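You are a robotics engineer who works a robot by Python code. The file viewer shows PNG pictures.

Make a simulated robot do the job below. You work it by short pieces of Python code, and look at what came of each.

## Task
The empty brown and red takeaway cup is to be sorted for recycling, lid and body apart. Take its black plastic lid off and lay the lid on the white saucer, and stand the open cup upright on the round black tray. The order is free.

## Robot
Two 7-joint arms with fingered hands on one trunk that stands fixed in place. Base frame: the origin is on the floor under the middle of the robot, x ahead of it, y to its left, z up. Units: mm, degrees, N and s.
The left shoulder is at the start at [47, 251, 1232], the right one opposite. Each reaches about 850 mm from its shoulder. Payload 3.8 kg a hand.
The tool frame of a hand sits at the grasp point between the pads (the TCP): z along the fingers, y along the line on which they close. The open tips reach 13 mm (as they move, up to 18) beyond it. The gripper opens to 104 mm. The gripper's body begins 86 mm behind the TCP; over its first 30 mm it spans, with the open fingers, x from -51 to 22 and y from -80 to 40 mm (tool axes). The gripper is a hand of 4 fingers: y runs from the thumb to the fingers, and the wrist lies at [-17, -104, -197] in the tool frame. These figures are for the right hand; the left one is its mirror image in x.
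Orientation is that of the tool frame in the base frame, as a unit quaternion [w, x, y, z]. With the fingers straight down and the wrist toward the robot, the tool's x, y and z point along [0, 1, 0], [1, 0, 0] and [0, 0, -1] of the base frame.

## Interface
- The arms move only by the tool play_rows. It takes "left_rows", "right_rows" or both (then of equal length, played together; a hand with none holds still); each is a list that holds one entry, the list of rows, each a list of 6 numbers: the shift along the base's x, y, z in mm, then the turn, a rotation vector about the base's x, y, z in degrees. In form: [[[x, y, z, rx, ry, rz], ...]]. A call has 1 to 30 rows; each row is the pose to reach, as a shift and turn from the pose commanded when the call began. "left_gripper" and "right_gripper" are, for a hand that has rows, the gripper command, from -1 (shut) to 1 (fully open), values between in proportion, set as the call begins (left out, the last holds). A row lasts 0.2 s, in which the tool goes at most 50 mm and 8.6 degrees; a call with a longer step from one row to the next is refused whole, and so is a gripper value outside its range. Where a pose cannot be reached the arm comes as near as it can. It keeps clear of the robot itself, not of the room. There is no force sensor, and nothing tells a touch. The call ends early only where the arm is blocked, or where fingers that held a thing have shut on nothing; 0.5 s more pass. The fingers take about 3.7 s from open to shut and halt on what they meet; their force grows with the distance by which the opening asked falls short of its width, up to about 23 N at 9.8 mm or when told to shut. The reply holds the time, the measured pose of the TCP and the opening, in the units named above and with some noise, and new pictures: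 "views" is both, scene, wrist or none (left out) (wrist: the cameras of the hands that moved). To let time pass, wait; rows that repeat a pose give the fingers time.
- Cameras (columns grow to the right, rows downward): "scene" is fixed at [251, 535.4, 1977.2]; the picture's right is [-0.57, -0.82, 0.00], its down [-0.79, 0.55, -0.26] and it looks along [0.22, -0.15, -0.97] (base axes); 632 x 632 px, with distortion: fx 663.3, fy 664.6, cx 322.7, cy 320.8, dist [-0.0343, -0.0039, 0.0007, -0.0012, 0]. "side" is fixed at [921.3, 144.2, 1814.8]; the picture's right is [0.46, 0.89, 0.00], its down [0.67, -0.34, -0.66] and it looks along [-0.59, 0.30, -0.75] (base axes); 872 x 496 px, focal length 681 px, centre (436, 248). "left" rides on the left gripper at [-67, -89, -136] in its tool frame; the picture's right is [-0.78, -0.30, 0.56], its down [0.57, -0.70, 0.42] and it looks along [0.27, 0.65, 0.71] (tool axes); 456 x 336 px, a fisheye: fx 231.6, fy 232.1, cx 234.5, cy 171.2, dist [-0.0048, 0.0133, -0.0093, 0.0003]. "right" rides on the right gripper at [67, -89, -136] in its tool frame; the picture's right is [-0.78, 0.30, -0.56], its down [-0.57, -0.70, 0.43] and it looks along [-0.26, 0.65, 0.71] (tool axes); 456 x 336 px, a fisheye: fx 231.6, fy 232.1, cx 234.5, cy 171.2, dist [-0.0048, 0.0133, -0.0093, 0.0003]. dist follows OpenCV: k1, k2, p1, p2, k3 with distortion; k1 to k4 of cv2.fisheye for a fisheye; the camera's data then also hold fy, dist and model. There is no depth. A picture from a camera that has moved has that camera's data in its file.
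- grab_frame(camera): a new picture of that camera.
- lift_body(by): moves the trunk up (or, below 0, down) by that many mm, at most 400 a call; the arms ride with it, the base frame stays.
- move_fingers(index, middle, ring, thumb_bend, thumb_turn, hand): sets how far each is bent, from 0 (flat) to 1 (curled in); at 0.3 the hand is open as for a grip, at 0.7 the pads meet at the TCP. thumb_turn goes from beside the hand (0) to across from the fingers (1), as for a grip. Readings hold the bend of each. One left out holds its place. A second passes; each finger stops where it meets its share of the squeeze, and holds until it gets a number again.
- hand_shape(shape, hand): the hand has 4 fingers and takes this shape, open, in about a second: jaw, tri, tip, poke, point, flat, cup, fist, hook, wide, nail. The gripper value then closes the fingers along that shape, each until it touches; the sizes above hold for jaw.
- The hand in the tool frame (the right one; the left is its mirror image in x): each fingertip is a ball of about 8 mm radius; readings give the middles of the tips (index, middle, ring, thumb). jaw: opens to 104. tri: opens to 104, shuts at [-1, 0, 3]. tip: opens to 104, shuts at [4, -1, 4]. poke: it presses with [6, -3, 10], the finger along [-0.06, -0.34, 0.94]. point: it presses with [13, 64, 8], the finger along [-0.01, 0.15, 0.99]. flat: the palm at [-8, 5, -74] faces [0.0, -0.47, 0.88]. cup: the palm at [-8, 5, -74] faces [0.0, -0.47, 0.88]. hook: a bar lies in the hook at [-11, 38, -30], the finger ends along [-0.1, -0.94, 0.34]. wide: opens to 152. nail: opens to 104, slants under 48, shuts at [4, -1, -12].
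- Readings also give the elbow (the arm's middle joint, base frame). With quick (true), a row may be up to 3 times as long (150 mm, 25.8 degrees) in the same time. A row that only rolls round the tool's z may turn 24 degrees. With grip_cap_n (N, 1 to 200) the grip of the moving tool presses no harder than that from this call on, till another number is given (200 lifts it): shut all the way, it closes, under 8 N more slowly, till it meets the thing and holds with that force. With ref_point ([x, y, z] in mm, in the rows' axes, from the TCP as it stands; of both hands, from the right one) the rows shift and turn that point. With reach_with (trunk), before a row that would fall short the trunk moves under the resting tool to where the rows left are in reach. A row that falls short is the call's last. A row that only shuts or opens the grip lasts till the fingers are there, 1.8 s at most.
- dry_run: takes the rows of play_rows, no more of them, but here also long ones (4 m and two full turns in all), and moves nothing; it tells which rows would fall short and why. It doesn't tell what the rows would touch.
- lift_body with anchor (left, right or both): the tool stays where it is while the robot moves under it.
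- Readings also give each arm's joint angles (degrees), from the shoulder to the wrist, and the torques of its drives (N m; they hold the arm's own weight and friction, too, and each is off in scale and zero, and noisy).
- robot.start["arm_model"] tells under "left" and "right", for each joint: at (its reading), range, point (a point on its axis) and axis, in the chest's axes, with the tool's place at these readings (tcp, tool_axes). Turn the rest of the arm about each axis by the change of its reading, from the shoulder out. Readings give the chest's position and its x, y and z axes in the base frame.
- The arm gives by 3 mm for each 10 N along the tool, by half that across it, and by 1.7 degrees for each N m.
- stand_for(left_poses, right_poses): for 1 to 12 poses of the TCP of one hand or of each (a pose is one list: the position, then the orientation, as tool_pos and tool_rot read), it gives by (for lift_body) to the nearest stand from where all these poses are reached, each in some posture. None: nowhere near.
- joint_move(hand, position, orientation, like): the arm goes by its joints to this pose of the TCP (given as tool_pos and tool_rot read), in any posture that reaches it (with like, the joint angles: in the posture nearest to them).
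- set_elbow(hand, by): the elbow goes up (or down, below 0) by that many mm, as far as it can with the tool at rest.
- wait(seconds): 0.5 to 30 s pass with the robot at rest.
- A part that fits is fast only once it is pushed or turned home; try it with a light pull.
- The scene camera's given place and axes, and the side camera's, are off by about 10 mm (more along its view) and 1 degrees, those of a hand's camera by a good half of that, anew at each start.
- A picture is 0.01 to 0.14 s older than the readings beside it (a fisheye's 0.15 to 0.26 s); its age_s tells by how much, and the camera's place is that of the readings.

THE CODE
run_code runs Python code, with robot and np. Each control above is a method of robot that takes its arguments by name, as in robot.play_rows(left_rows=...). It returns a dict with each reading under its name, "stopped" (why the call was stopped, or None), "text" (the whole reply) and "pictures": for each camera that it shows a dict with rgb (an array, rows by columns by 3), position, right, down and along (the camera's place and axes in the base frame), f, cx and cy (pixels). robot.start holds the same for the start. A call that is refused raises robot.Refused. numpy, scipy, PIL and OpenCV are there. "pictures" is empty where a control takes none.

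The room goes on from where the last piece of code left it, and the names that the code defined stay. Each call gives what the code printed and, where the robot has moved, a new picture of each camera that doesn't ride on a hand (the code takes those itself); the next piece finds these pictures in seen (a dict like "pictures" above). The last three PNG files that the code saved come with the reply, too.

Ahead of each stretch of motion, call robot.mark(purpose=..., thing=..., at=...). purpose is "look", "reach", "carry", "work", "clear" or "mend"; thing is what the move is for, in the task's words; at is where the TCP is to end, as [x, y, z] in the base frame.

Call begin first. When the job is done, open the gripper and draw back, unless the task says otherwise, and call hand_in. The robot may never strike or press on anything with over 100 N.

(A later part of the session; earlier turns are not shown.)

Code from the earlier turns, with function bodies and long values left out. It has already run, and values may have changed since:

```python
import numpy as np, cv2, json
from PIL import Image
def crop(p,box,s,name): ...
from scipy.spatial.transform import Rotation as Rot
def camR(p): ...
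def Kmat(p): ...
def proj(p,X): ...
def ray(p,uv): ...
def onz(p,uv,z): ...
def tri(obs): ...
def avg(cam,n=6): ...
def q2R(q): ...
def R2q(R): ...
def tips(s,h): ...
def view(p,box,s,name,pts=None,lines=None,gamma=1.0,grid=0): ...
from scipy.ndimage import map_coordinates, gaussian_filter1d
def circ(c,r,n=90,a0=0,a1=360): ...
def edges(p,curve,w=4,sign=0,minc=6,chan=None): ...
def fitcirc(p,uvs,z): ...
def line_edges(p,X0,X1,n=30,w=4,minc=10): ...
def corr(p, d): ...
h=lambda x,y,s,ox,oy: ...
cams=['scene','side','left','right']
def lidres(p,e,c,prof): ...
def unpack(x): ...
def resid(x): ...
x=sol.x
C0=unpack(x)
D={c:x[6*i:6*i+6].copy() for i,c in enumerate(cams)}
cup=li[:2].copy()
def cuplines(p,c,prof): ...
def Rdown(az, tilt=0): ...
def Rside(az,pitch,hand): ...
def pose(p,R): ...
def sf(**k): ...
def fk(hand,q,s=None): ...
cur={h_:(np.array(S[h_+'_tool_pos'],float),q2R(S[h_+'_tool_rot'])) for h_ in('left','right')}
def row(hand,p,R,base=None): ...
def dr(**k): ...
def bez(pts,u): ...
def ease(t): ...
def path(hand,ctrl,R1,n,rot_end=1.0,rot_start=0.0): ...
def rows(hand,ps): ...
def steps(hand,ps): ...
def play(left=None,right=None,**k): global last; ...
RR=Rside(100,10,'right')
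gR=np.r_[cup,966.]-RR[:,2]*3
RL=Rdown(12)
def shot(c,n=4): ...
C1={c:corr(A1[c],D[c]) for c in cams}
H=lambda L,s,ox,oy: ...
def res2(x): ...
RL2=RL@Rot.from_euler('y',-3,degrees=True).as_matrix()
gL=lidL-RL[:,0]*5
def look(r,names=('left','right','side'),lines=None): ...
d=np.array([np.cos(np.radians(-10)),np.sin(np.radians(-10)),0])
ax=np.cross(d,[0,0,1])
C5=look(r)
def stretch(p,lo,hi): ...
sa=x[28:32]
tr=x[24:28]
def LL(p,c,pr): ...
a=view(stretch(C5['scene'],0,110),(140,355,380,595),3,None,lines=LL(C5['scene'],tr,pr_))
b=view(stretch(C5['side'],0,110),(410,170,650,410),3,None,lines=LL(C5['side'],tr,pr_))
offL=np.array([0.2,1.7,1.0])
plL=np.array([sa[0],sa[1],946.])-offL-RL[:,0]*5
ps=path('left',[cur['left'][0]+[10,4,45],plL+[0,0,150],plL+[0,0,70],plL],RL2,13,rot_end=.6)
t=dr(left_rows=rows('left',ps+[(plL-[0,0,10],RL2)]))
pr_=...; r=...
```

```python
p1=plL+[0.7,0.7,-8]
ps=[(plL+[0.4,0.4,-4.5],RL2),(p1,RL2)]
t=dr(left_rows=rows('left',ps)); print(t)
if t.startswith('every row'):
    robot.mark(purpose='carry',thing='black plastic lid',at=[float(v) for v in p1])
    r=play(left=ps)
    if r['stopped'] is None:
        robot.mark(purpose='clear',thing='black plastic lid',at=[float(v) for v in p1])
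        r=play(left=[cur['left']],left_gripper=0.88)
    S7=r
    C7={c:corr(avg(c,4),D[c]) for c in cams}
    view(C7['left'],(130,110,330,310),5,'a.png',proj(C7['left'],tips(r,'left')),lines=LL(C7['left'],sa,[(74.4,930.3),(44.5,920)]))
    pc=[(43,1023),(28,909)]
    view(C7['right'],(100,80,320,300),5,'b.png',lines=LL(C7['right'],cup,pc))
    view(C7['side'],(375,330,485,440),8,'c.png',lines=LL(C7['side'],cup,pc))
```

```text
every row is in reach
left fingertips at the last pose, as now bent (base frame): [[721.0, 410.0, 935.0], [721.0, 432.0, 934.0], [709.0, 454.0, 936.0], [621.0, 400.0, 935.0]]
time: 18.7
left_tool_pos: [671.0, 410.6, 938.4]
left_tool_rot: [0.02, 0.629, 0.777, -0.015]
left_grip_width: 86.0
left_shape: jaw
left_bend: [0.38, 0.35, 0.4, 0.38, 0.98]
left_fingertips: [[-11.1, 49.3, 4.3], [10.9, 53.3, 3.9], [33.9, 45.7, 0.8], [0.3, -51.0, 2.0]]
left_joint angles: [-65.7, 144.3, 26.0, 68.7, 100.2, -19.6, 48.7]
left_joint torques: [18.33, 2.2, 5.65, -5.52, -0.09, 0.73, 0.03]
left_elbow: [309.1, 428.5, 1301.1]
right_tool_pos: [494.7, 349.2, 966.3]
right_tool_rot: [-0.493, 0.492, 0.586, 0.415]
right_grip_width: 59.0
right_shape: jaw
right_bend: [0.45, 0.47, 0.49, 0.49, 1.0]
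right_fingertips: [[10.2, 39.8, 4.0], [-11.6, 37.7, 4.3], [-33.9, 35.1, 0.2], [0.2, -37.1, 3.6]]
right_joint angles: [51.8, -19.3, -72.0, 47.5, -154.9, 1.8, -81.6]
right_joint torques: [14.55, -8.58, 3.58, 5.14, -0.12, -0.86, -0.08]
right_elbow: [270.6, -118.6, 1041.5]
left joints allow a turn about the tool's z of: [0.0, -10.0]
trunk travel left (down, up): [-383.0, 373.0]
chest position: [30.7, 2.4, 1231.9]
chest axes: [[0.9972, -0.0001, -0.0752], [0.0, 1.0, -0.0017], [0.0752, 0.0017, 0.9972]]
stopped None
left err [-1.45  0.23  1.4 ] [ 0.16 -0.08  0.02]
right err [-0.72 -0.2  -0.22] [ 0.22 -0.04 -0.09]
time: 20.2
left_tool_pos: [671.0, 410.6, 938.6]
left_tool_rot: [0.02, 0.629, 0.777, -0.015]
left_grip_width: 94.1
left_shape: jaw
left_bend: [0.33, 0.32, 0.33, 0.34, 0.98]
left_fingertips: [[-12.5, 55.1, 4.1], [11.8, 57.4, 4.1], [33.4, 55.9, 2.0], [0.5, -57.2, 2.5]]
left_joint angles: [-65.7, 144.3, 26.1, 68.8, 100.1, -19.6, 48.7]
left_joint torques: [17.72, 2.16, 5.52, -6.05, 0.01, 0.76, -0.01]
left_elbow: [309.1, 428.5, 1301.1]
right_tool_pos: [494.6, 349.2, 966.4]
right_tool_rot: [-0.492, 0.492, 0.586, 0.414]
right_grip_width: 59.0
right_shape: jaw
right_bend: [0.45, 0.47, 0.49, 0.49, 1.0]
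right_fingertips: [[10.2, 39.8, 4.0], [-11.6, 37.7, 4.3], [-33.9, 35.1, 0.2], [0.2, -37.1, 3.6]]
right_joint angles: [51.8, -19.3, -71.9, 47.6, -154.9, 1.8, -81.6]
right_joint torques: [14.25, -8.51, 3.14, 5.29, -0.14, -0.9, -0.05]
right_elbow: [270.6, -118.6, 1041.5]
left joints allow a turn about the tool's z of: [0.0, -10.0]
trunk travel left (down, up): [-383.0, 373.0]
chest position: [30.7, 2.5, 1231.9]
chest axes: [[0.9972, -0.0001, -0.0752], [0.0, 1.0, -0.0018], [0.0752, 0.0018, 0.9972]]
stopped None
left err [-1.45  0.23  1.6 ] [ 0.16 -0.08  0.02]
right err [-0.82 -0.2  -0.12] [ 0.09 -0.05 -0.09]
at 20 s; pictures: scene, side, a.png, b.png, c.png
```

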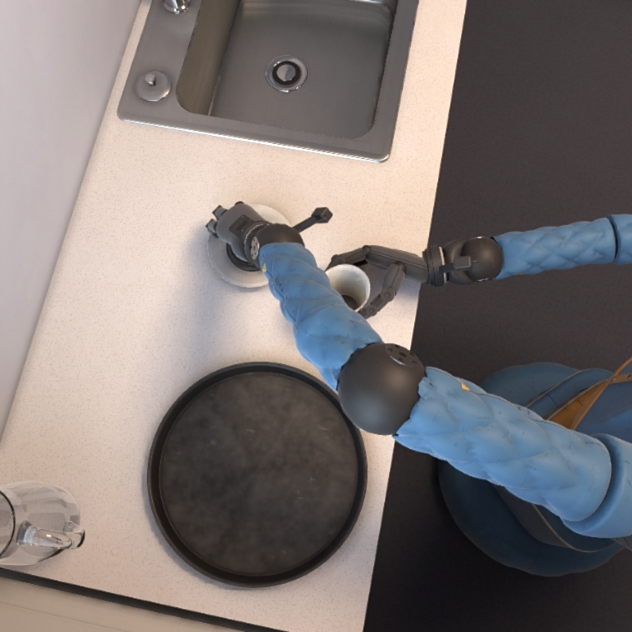

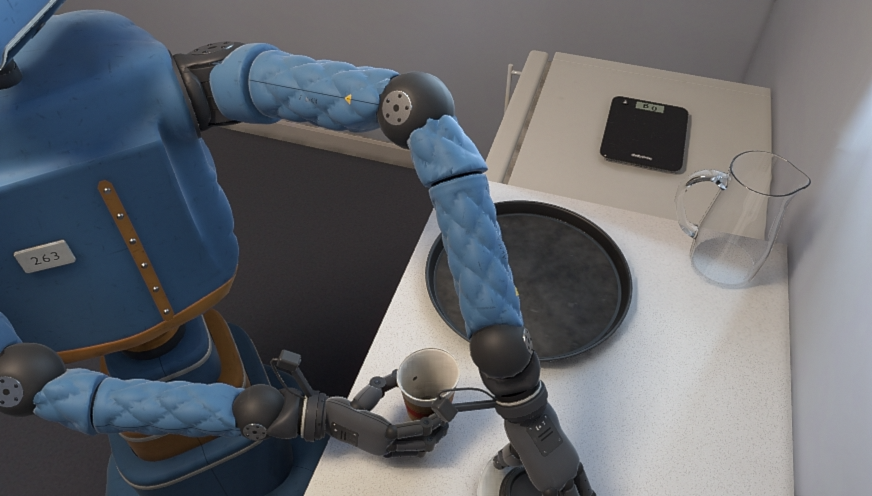

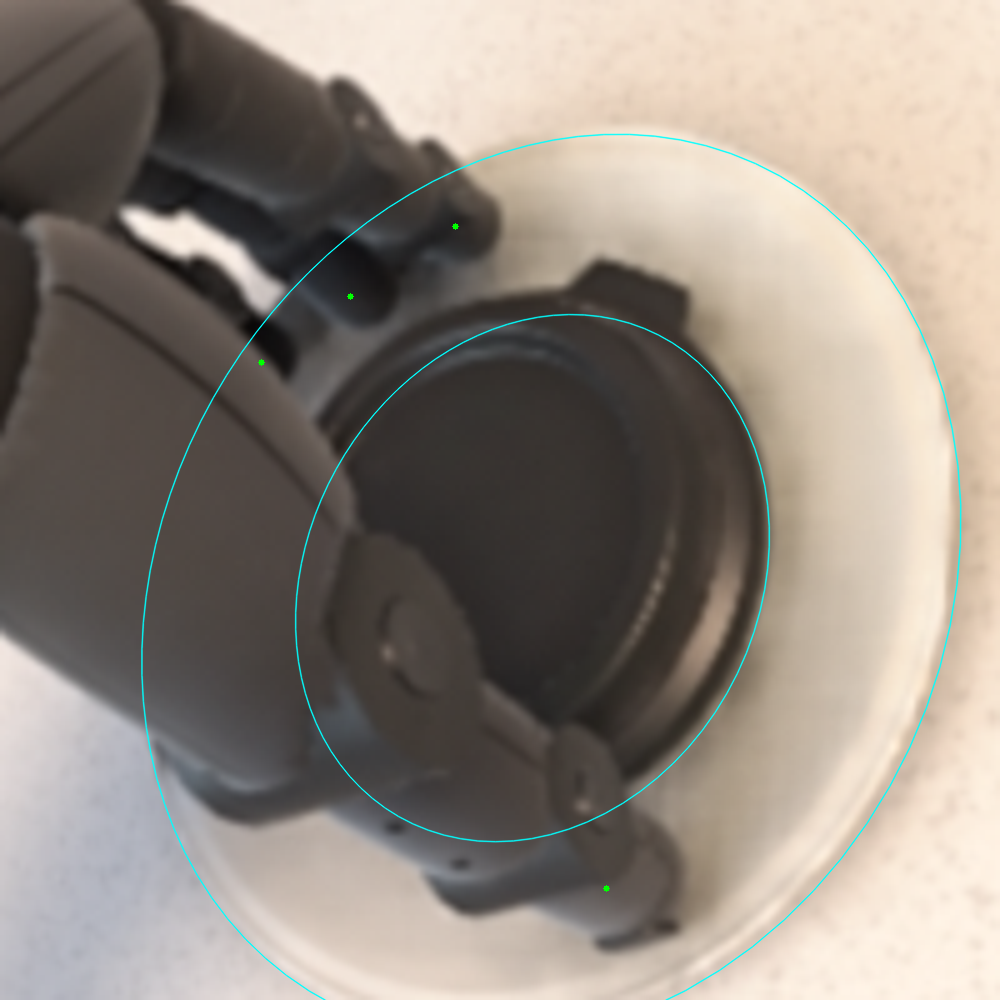

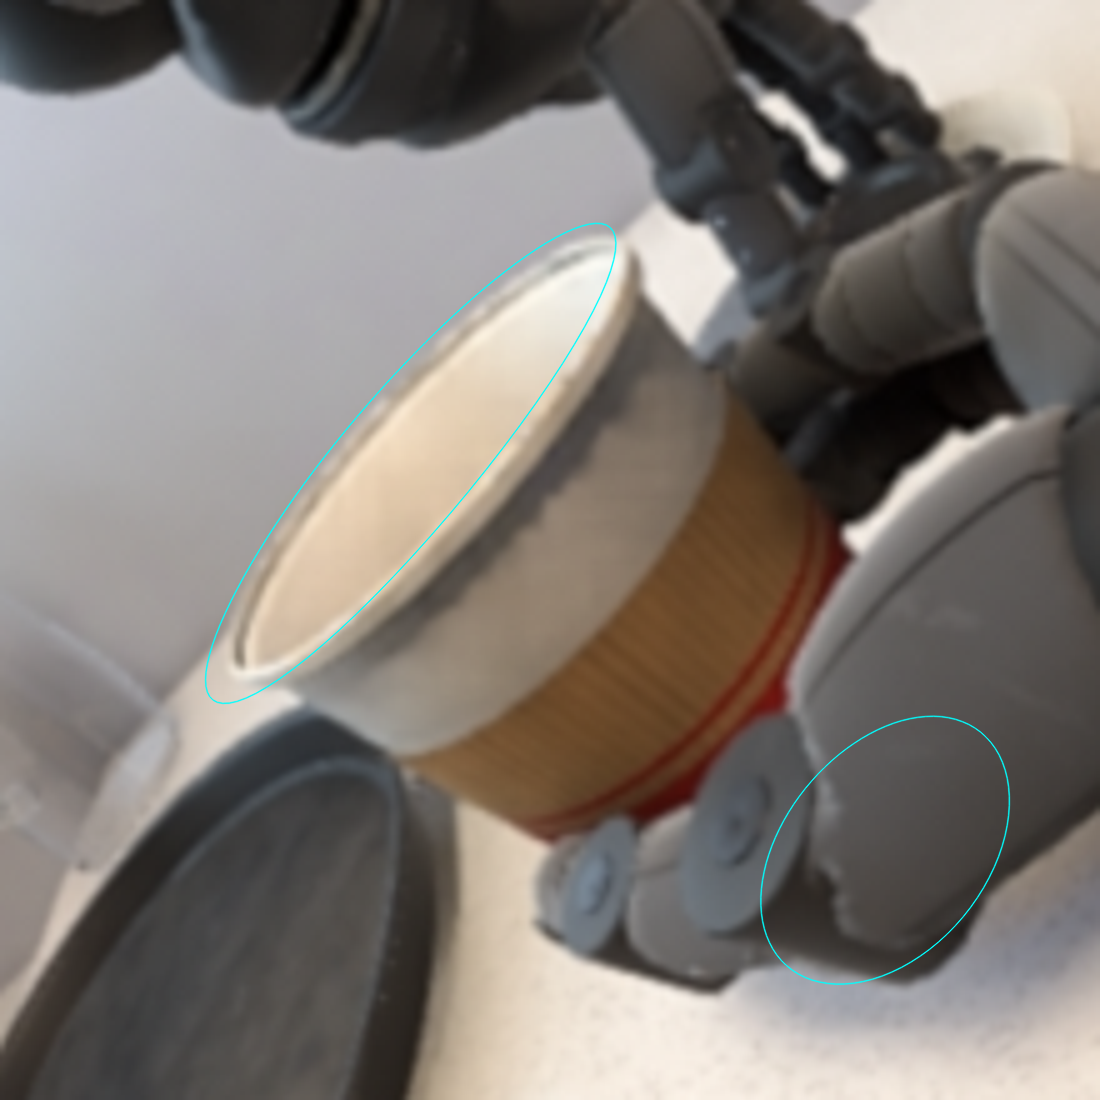

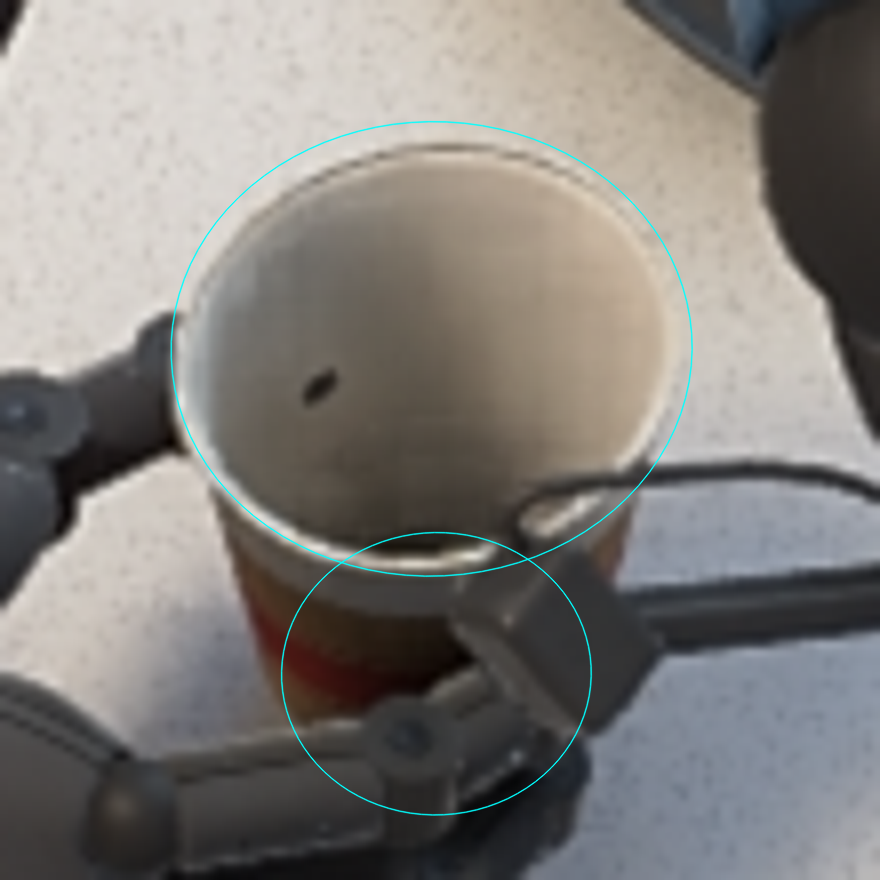

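```python
hov=np.array([495.2,350.8,1062.])-RL[:,0]*5
pl=path('left',[p1+[0,0,90],p1+[0,0,165],hov+[15,5,45],hov],RL2,15)
back=gR-RR[:,2]*135+[0,0,15]
pr=[cur['right']]*7+path('right',[gR-RR[:,2]*80,back],RR,8)
print(steps('left',pl),steps('right',pr)); print(np.array([p for p,_ in pl]))
t=dr(left_rows=rows('left',pl),right_rows=rows('right',pr)); print(t)
if t.startswith('every row'):
    robot.mark(purpose='clear',thing='black plastic lid and takeaway cup',at=[float(v) for v in hov])
    r=play(left=pl,right=pr,right_gripper=1.0); S8=r
    C8={c:corr(avg(c,4),D[c]) for c in cams}
    pc=[(43,1020),(28,909)]
    view(C8['left'],(160,130,360,330),5,'a.png',proj(C8['left'],tips(r,'left')),lines=LL(C8['left'],cup,pc))
    view(C8['right'],(60,100,280,320),5,'b.png',proj(C8['right'],tips(r,'left')),lines=LL(C8['right'],cup,pc))
    view(C8['side'],(375,330,485,440),8,'c.png',proj(C8['side'],tips(r,'left')),lines=LL(C8['side'],cup,pc))
```

```text
(np.float64(27.22726832354936), np.float64(1.1723445861360757e-15)) (np.float64(23.439864928173122), np.float64(1.316041172022254e-14))
[[ 672.45  410.37  944.82]
 [ 672.33  410.32  957.81]
 [ 671.67  410.08  975.15]
 [ 669.46  409.27  995.95]
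 [ 663.98  407.25 1018.91]
 [ 653.1   403.24 1041.77]
 [ 635.91  396.91 1061.35]
 [ 614.03  388.86 1075.4 ]
 [ 590.07  380.06 1083.78]
 [ 566.19  371.3  1087.32]
 [ 543.94  363.15 1086.89]
 [ 524.61  356.1  1083.16]
 [ 509.49  350.62 1076.73]
 [ 499.96  347.2  1068.71]
 [ 496.24  345.91 1062.  ]]
every row is in reach
left fingertips at the last pose, as now bent (base frame): [[551.0, 346.0, 1060.0], [549.0, 369.0, 1059.0], [543.0, 391.0, 1061.0], [439.0, 335.0, 1061.0]]
right fingertips at the last pose, as now bent (base frame): [[555.0, 230.0, 1016.0], [554.0, 226.0, 995.0], [552.0, 218.0, 974.0], [480.0, 214.0, 1006.0]]
time: 24.5
left_tool_pos: [495.9, 346.4, 1062.9]
left_tool_rot: [0.02, 0.629, 0.777, -0.015]
left_grip_width: 94.1
left_shape: jaw
left_bend: [0.33, 0.32, 0.33, 0.34, 0.98]
left_fingertips: [[-12.5, 55.1, 4.1], [11.8, 57.4, 4.1], [33.4, 55.9, 2.0], [0.7, -58.2, 1.6]]
left_joint angles: [-25.6, 124.4, 20.3, 122.1, 68.7, -45.9, 80.0]
left_joint torques: [10.9, 7.76, 7.75, -4.74, -0.45, 0.53, 0.04]
left_elbow: [164.4, 509.0, 1385.2]
right_tool_pos: [515.0, 218.5, 1007.0]
right_tool_rot: [-0.493, 0.493, 0.586, 0.414]
right_grip_width: 96.6
right_shape: jaw
right_bend: [0.31, 0.3, 0.3, 0.34, 0.98]
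right_fingertips: [[12.0, 57.3, 2.9], [-10.5, 59.4, 4.1], [-35.0, 60.3, 1.2], [-0.1, -60.1, 0.1]]
right_joint angles: [52.2, 5.5, -69.4, 79.5, -142.6, 12.2, -87.3]
right_joint torques: [15.67, -4.19, 5.23, 5.09, -0.08, -1.12, -0.08]
right_elbow: [295.0, -253.2, 1024.4]
left joints allow a turn about the tool's z of: [210.0, -120.0]
right joints allow a turn about the tool's z of: [120.0, -70.0]
trunk travel left (down, up): [-383.0, 373.0]
chest position: [31.2, 3.1, 1233.1]
chest axes: [[0.9972, -0.0001, -0.0747], [0.0, 1.0, -0.0013], [0.0747, 0.0013, 0.9972]]
stopped None
left err [-0.34  0.49  0.9 ] [ 0.16 -0.08  0.02]
right err [-3.51  0.03  2.04] [ 0.09  0.07 -0.1 ]
at 33 s; pictures: scene, side, a.png, b.png, c.png
```

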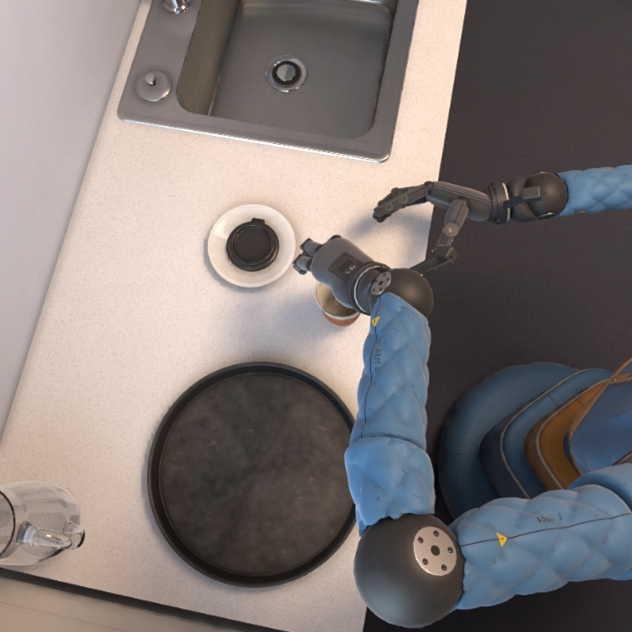

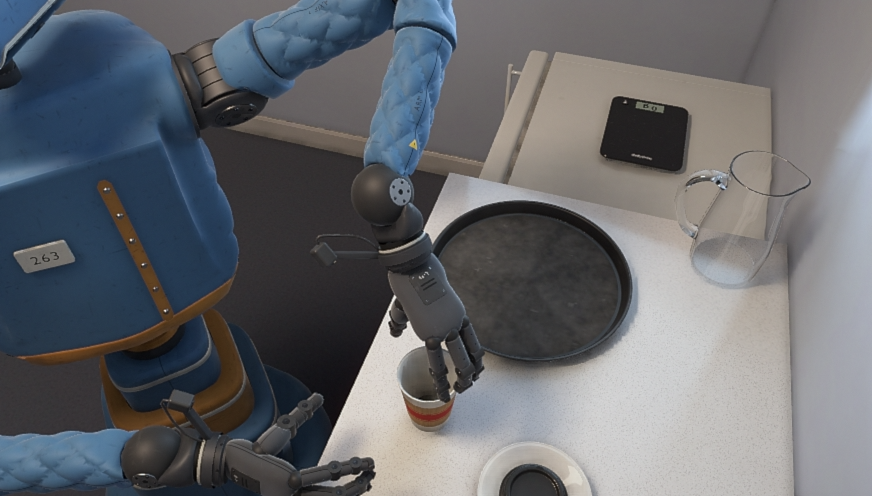

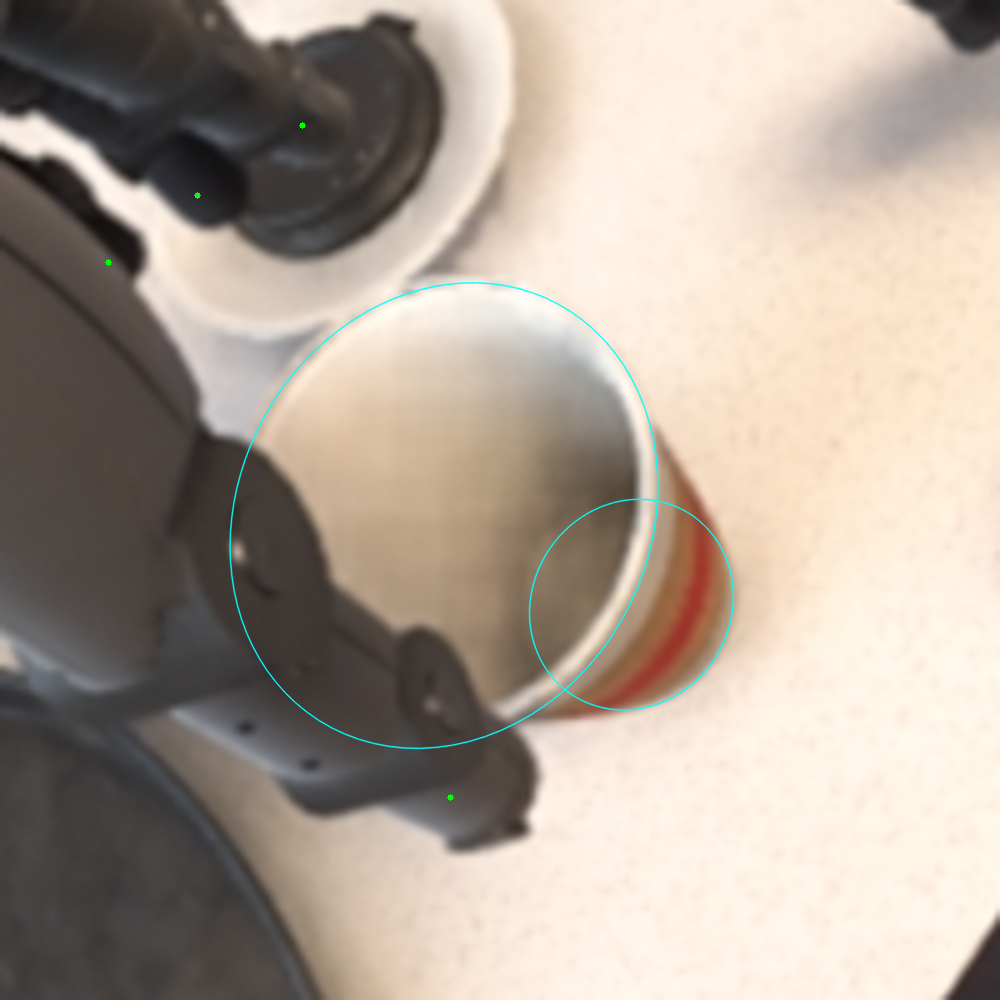

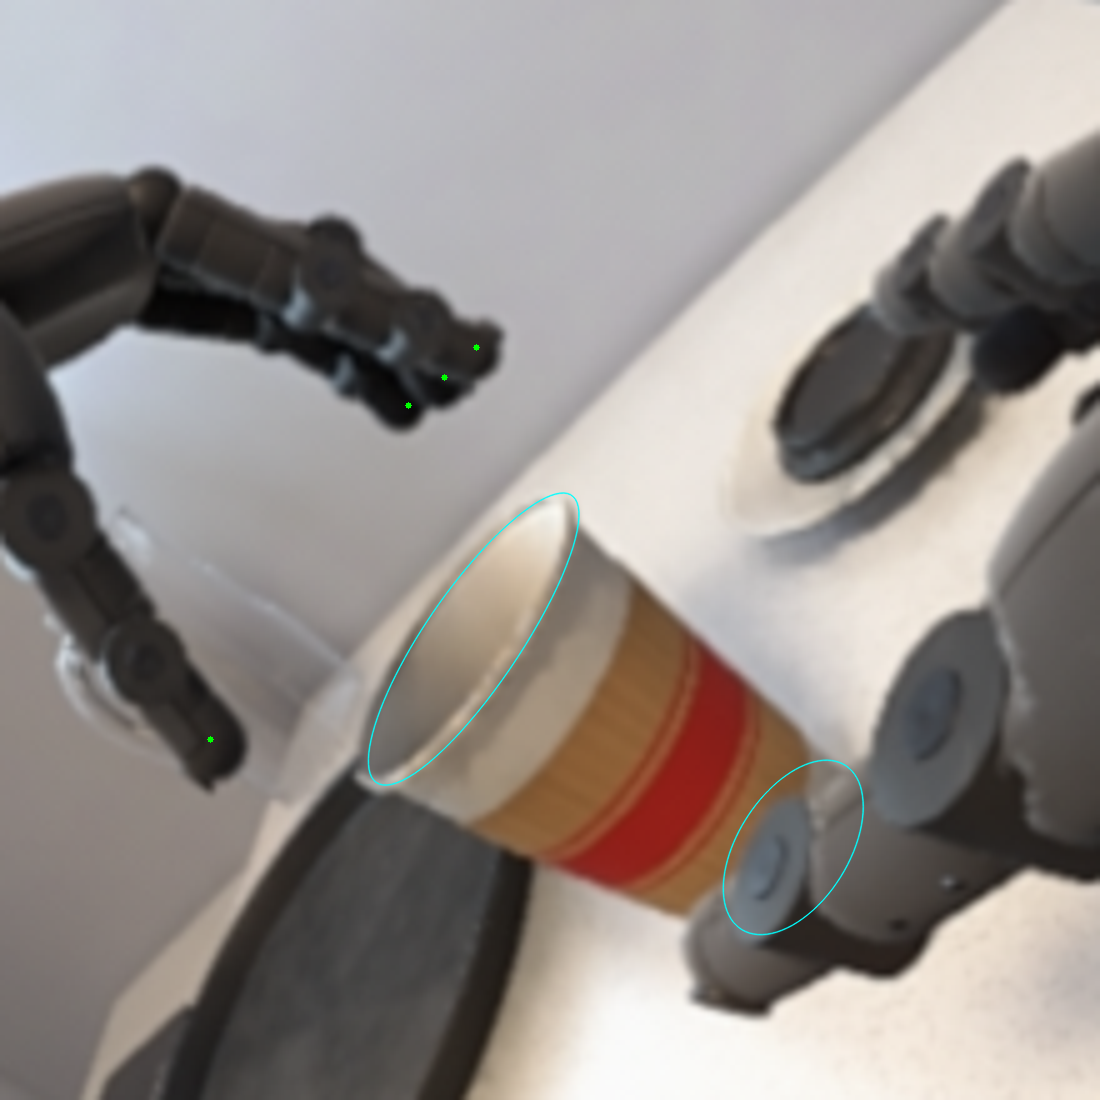

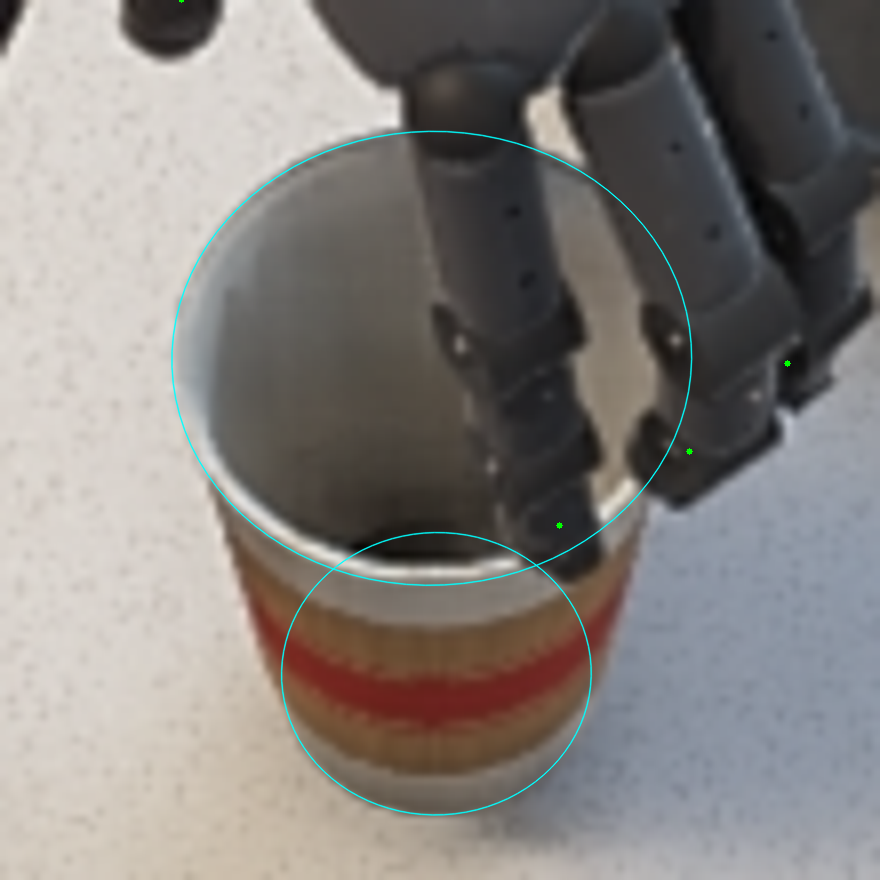

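```python
gC=np.array([495.2,351.5,1013.])-RL[:,0]*5
RT=Rot.from_euler('z',23,degrees=True).as_matrix()
tgt=np.array([tr[0]+3,tr[1]-8,1013+3.5])-RT@RL[:,0]*5
ps=path('left',[gC],RL2,4)
test=[(gC,RL2),(gC+[-10,15,55],RL2),(tgt+[0,0,55],RT@RL2),(tgt,RT@RL2),(tgt+[0,0,90],RT@RL2)]
print(dr(left_rows=rows('left',test)))
robot.mark(purpose='reach',thing='open cup',at=[float(v) for v in gC])
r=play(left=ps)
if r['stopped'] is None:
    r=play(left=[cur['left']],left_gripper=-1,grip_cap_n=3.5)
S9=r
C9={c:corr(avg(c,1),D[c]) for c in cams}
view(C9['left'],(130,110,330,310),5,'a.png',proj(C9['left'],tips(r,'left')),lines=LL(C9['left'],cup,pc))
view(C9['right'],(60,100,280,320),5,'b.png',proj(C9['right'],tips(r,'left')),lines=LL(C9['right'],cup,pc))
view(C9['side'],(375,330,485,440),8,'c.png',proj(C9['side'],tips(r,'left')),lines=LL(C9['side'],cup,pc))
```

```text
every row is in reach
left fingertips at the last pose, as now bent (base frame): [[410.0, 618.0, 1105.0], [398.0, 638.0, 1103.0], [384.0, 656.0, 1105.0], [310.0, 563.0, 1106.0]]
time: 36.3
left_tool_pos: [495.1, 346.5, 1014.2]
left_tool_rot: [0.02, 0.63, 0.777, -0.015]
left_grip_width: 94.1
left_shape: jaw
left_bend: [0.33, 0.32, 0.33, 0.34, 0.98]
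left_fingertips: [[-12.5, 55.1, 4.1], [11.8, 57.4, 4.1], [33.4, 55.9, 2.0], [0.7, -58.2, 1.6]]
left_joint angles: [-33.9, 123.3, 20.8, 122.4, 57.4, -44.1, 87.9]
left_joint torques: [11.47, 6.09, 7.72, -3.42, -0.41, 0.3, 0.04]
left_elbow: [182.0, 514.0, 1361.2]
right_tool_pos: [515.8, 218.5, 1006.8]
right_tool_rot: [-0.493, 0.493, 0.586, 0.414]
right_grip_width: 96.6
right_shape: jaw
right_bend: [0.31, 0.3, 0.3, 0.34, 0.98]
right_fingertips: [[12.0, 57.3, 2.9], [-10.5, 59.4, 4.1], [-35.0, 60.3, 1.2], [-0.1, -60.1, 0.1]]
right_joint angles: [52.2, 5.6, -69.5, 79.5, -142.5, 12.2, -87.3]
right_joint torques: [15.49, -4.04, 5.63, 5.25, -0.15, -1.1, -0.08]
right_elbow: [295.0, -253.2, 1024.4]
left joints allow a turn about the tool's z of: [20.0, -120.0]
trunk travel left (down, up): [-383.0, 373.0]
chest position: [31.3, 3.2, 1233.1]
chest axes: [[0.9972, -0.0001, -0.0748], [0.0, 1.0, -0.0014], [0.0748, 0.0014, 0.9972]]
stopped None
left err [-1.14 -0.11  1.2 ] [ 0.16 -0.08 -0.07]
right err [-2.71  0.03  1.84] [ 0.09  0.07 -0.1 ]
time: 38.5
left_tool_pos: [495.8, 347.2, 1013.8]
left_tool_rot: [0.02, 0.629, 0.777, -0.015]
left_grip_width: 85.1
left_shape: jaw
left_bend: [0.36, 0.41, 0.41, 0.38, 0.99]
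left_fingertips: [[-10.2, 49.3, 5.7], [11.0, 44.9, 4.5], [33.1, 44.6, 1.0], [-0.2, -49.7, 3.0]]
left_joint angles: [-33.9, 123.4, 20.9, 122.4, 57.5, -44.2, 88.0]
left_joint torques: [11.65, 6.7, 7.38, -3.85, -0.43, 0.35, 0.02]
left_elbow: [183.3, 513.5, 1360.5]
right_tool_pos: [515.9, 218.4, 1006.7]
right_tool_rot: [-0.493, 0.493, 0.586, 0.414]
right_grip_width: 96.6
right_shape: jaw
right_bend: [0.31, 0.3, 0.3, 0.34, 0.98]
right_fingertips: [[12.0, 57.3, 2.9], [-10.5, 59.4, 4.1], [-35.0, 60.3, 1.2], [-0.1, -60.1, 0.1]]
right_joint angles: [52.3, 5.6, -69.5, 79.4, -142.5, 12.1, -87.3]
right_joint torques: [15.46, -4.51, 5.83, 4.92, -0.14, -1.16, -0.07]
right_elbow: [295.0, -253.2, 1024.4]
left joints allow a turn about the tool's z of: [20.0, -120.0]
trunk travel left (down, up): [-383.0, 373.0]
chest position: [31.3, 3.2, 1233.1]
chest axes: [[0.9972, -0.0001, -0.0748], [0.0, 1.0, -0.0013], [0.0748, 0.0013, 0.9972]]
stopped None
left err [-0.44  0.59  0.8 ] [ 0.16 -0.08  0.02]
right err [-2.61 -0.07  1.74] [ 0.09  0.07 -0.1 ]
at 41 s; pictures: scene, side, a.png, b.png, c.png
```

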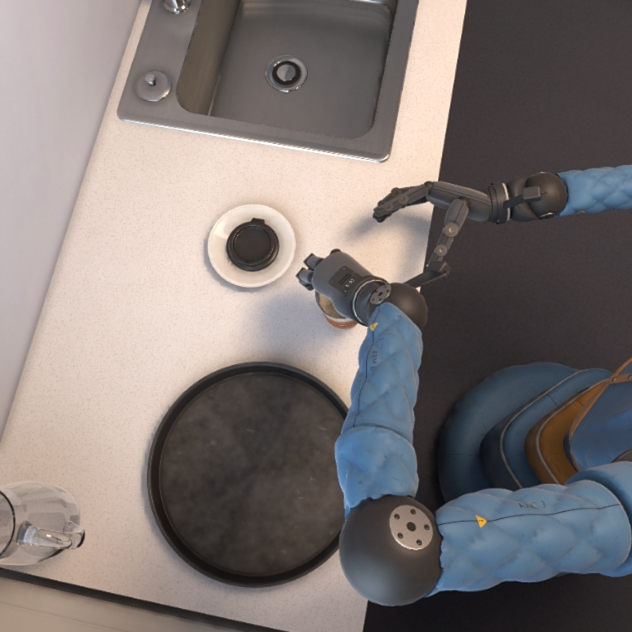

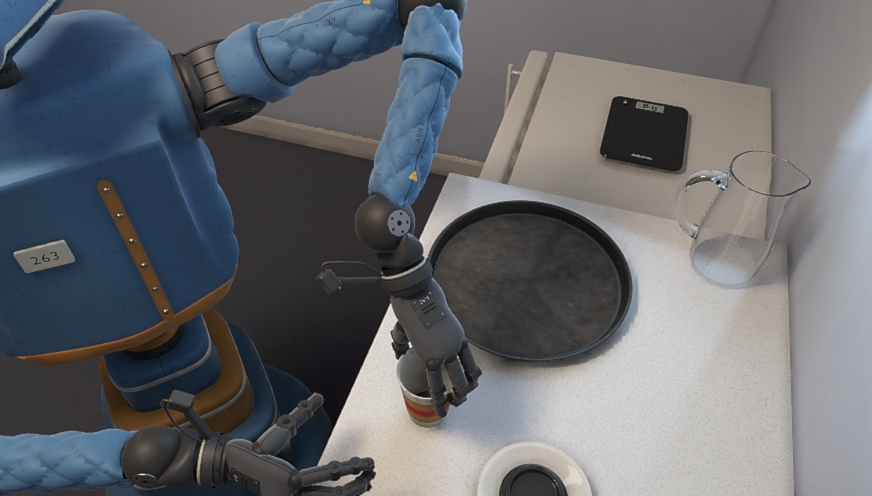

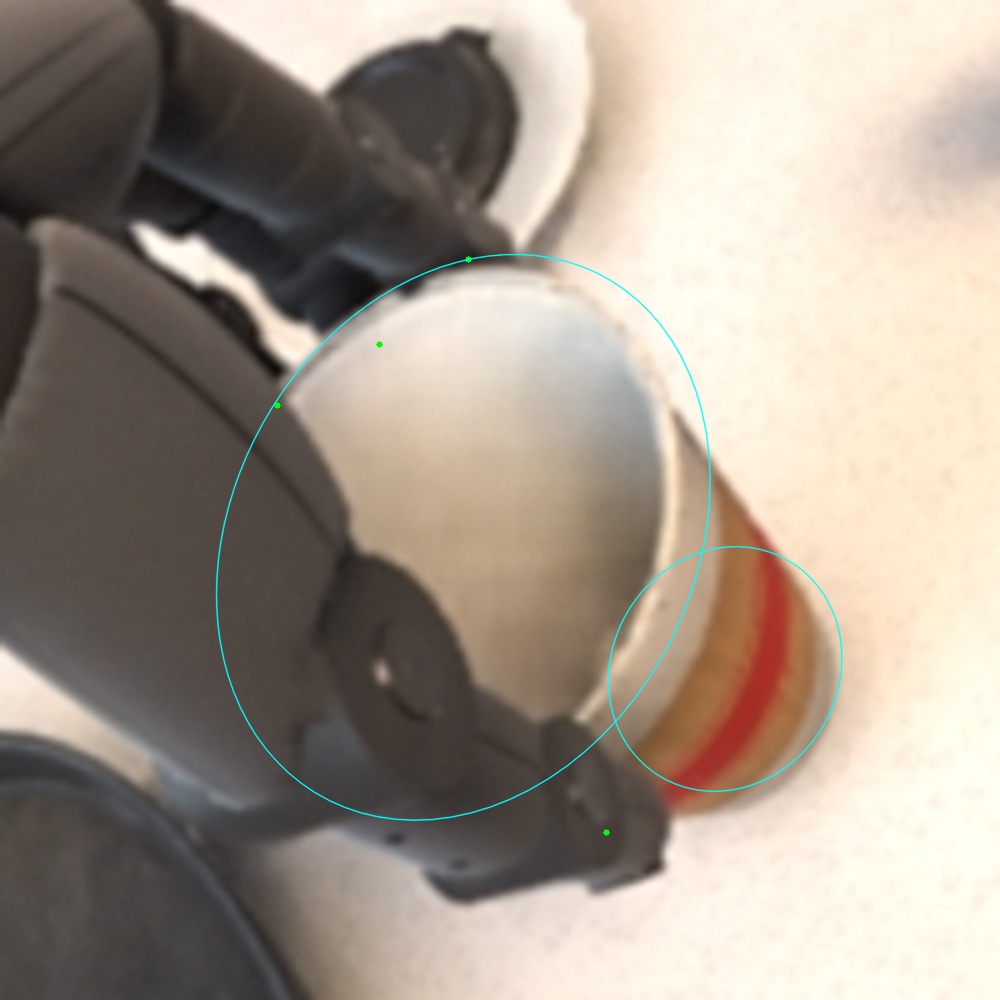

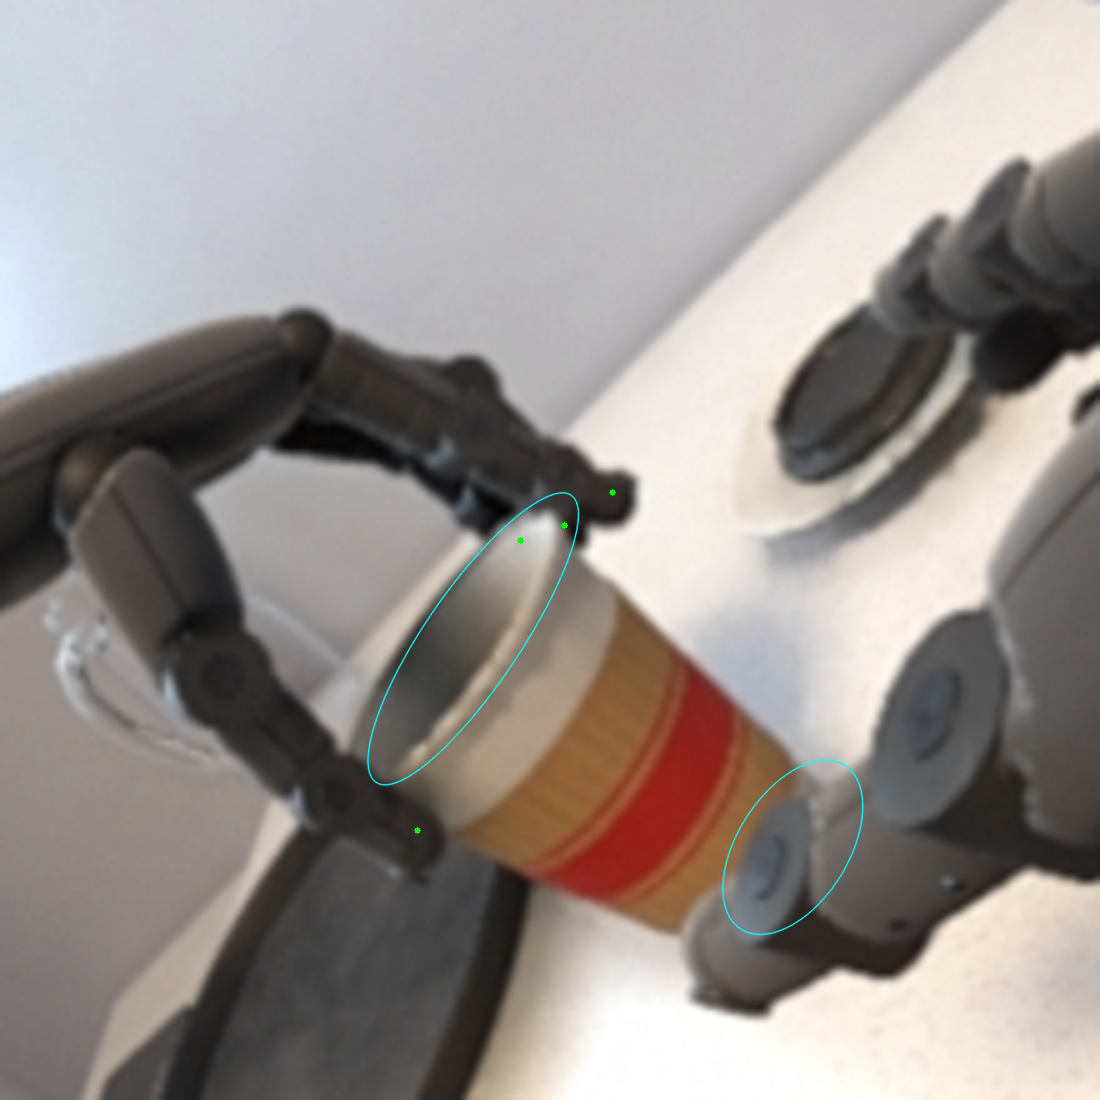

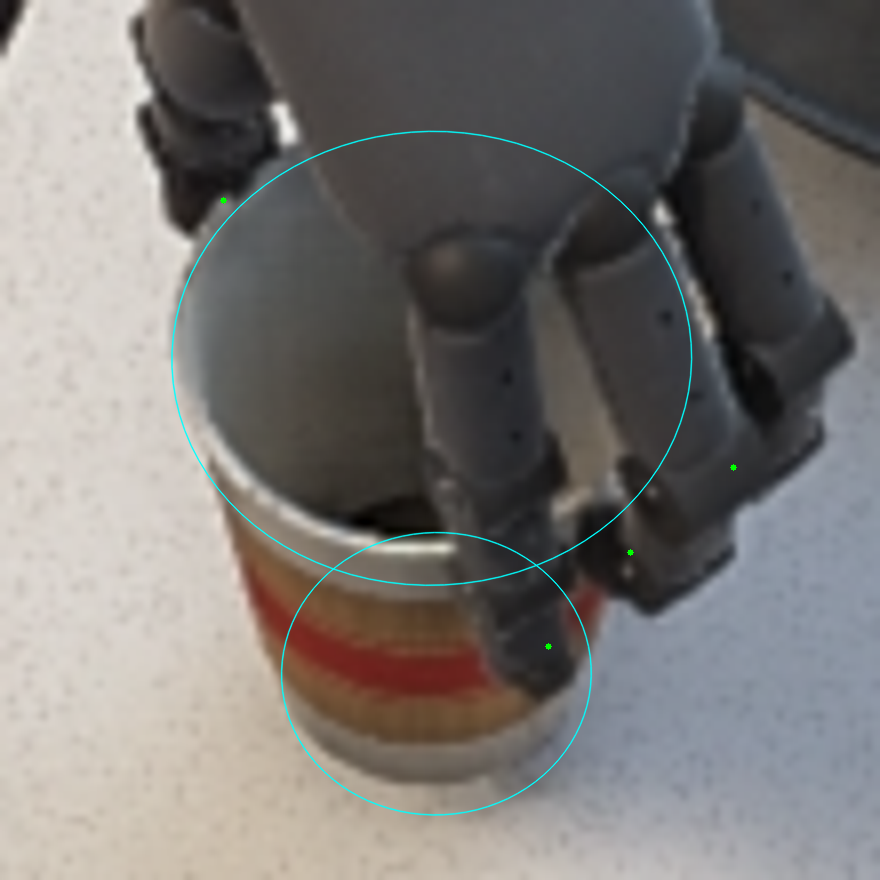

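```python
t=dr(left_rows=[[[0,0,0,0,0,0]]]); print(t)
import re,ast
def tipsnow():
    t=dr(left_rows=[[[0,0,0,0,0,0]]]); return np.array(ast.literal_eval(re.search(r'\[\[.*\]\]',t).group(0)))
tp=tipsnow(); print((tp-gC)@RL2)
C9={c:corr(avg(c,2),D[c]) for c in cams}
cup2=np.array([490.5,356])
view(C9['left'],(130,110,330,310),5,'a.png',proj(C9['left'],tp),lines=LL(C9['left'],cup2,pc),gamma=.7)
view(C9['right'],(110,170,240,300),8,'b.png',proj(C9['right'],tp),lines=LL(C9['right'],cup2,pc),gamma=.7)
view(C9['side'],(375,330,485,440),8,'c.png',proj(C9['side'],tp),lines=LL(C9['side'],cup2,pc),gamma=.7)
for a_,b_ in [((218,263),(1202,404)),((331,226),(1094,423)),((515,374),(922,298)),((481,429),(953,262))]:
    print(tri([(C5['scene'],h(*a_,3,140,355)),(C5['side'],h(b_[0]-720,b_[1],3,410,170))]))
# counter height by matching its speckles between the two fixed cameras
def ortho(p,c,z,half=40):
    g=np.arange(-half,half,1.); X,Y=np.meshgrid(c[0]+g,c[1]+g); uv=proj(p,np.c_[X.ravel(),Y.ravel(),np.full(X.size,z)])
    im=map_coordinates(p['rgb'].astype(float).mean(2),[uv[:,1],uv[:,0]],order=1).reshape(X.shape).astype(np.float32)
    return cv2.GaussianBlur(im,(0,0),.8)-cv2.GaussianBlur(im,(0,0),4)
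for c in [(560,500),(430,330),(570,300),(620,600)]:
    a=ortho(C0['scene'],c,909,30);b=ortho(C0['side'],c,909,40); m=cv2.matchTemplate(b,a,cv2.TM_CCOEFF_NORMED)
    m2=cv2.resize(m,None,fx=10,fy=10,interpolation=cv2.INTER_CUBIC); j,i=np.unravel_index(m2.argmax(),m2.shape); dx,dy=(i+.5)/10-10.5,(j+.5)/10-10.5
    print(c,m.max(),tri([(C0['scene'],proj(C0['scene'],[*c,909])[0]),(C0['side'],proj(C0['side'],[c[0]+dx,c[1]+dy,909])[0])]))
```

```text
every row is in reach
left fingertips at the last pose, as now bent (base frame): [[544.0, 346.0, 1009.0], [537.0, 367.0, 1010.0], [531.0, 388.0, 1012.0], [446.0, 337.0, 1011.0]]
[[-10.3   46.59   4.55]
 [ 11.61  44.11   2.4 ]
 [ 33.27  42.61  -0.74]
 [  1.15 -51.14   1.94]]
(array([429.67, 643.94, 914.69]), [np.float64(0.7052283128238399), np.float64(0.7052283128238701)])
(array([413.02, 584.53, 914.34]), [np.float64(0.01316835785143676), np.float64(0.013168357851325632)])
(array([294.72, 545.72, 914.14]), [np.float64(0.32338075669327165), np.float64(0.32338075669334326)])
(array([281.  , 574.89, 915.59]), [np.float64(1.189475230968095), np.float64(1.1894752309681103)])
(560, 500) 0.7661139 (array([559.87, 500.14, 909.72]), [np.float64(0.1389778871646894), np.float64(0.13897788716450948)])
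(430, 330) 0.13019954 (array([426.51, 327.25, 916.86]), [np.float64(4.765822219071739), np.float64(4.765822219071604)])
(570, 300) 0.054026157 (array([565.68, 304.89, 925.94]), [np.float64(1.3530856505360502), np.float64(1.3530856505360496)])
(620, 600) 0.84255296 (array([619.89, 600.15, 909.75]), [np.float64(0.23666571526194483), np.float64(0.23666571526207494)])
at 48 s; pictures: scene, side, a.png, b.png, c.png
```

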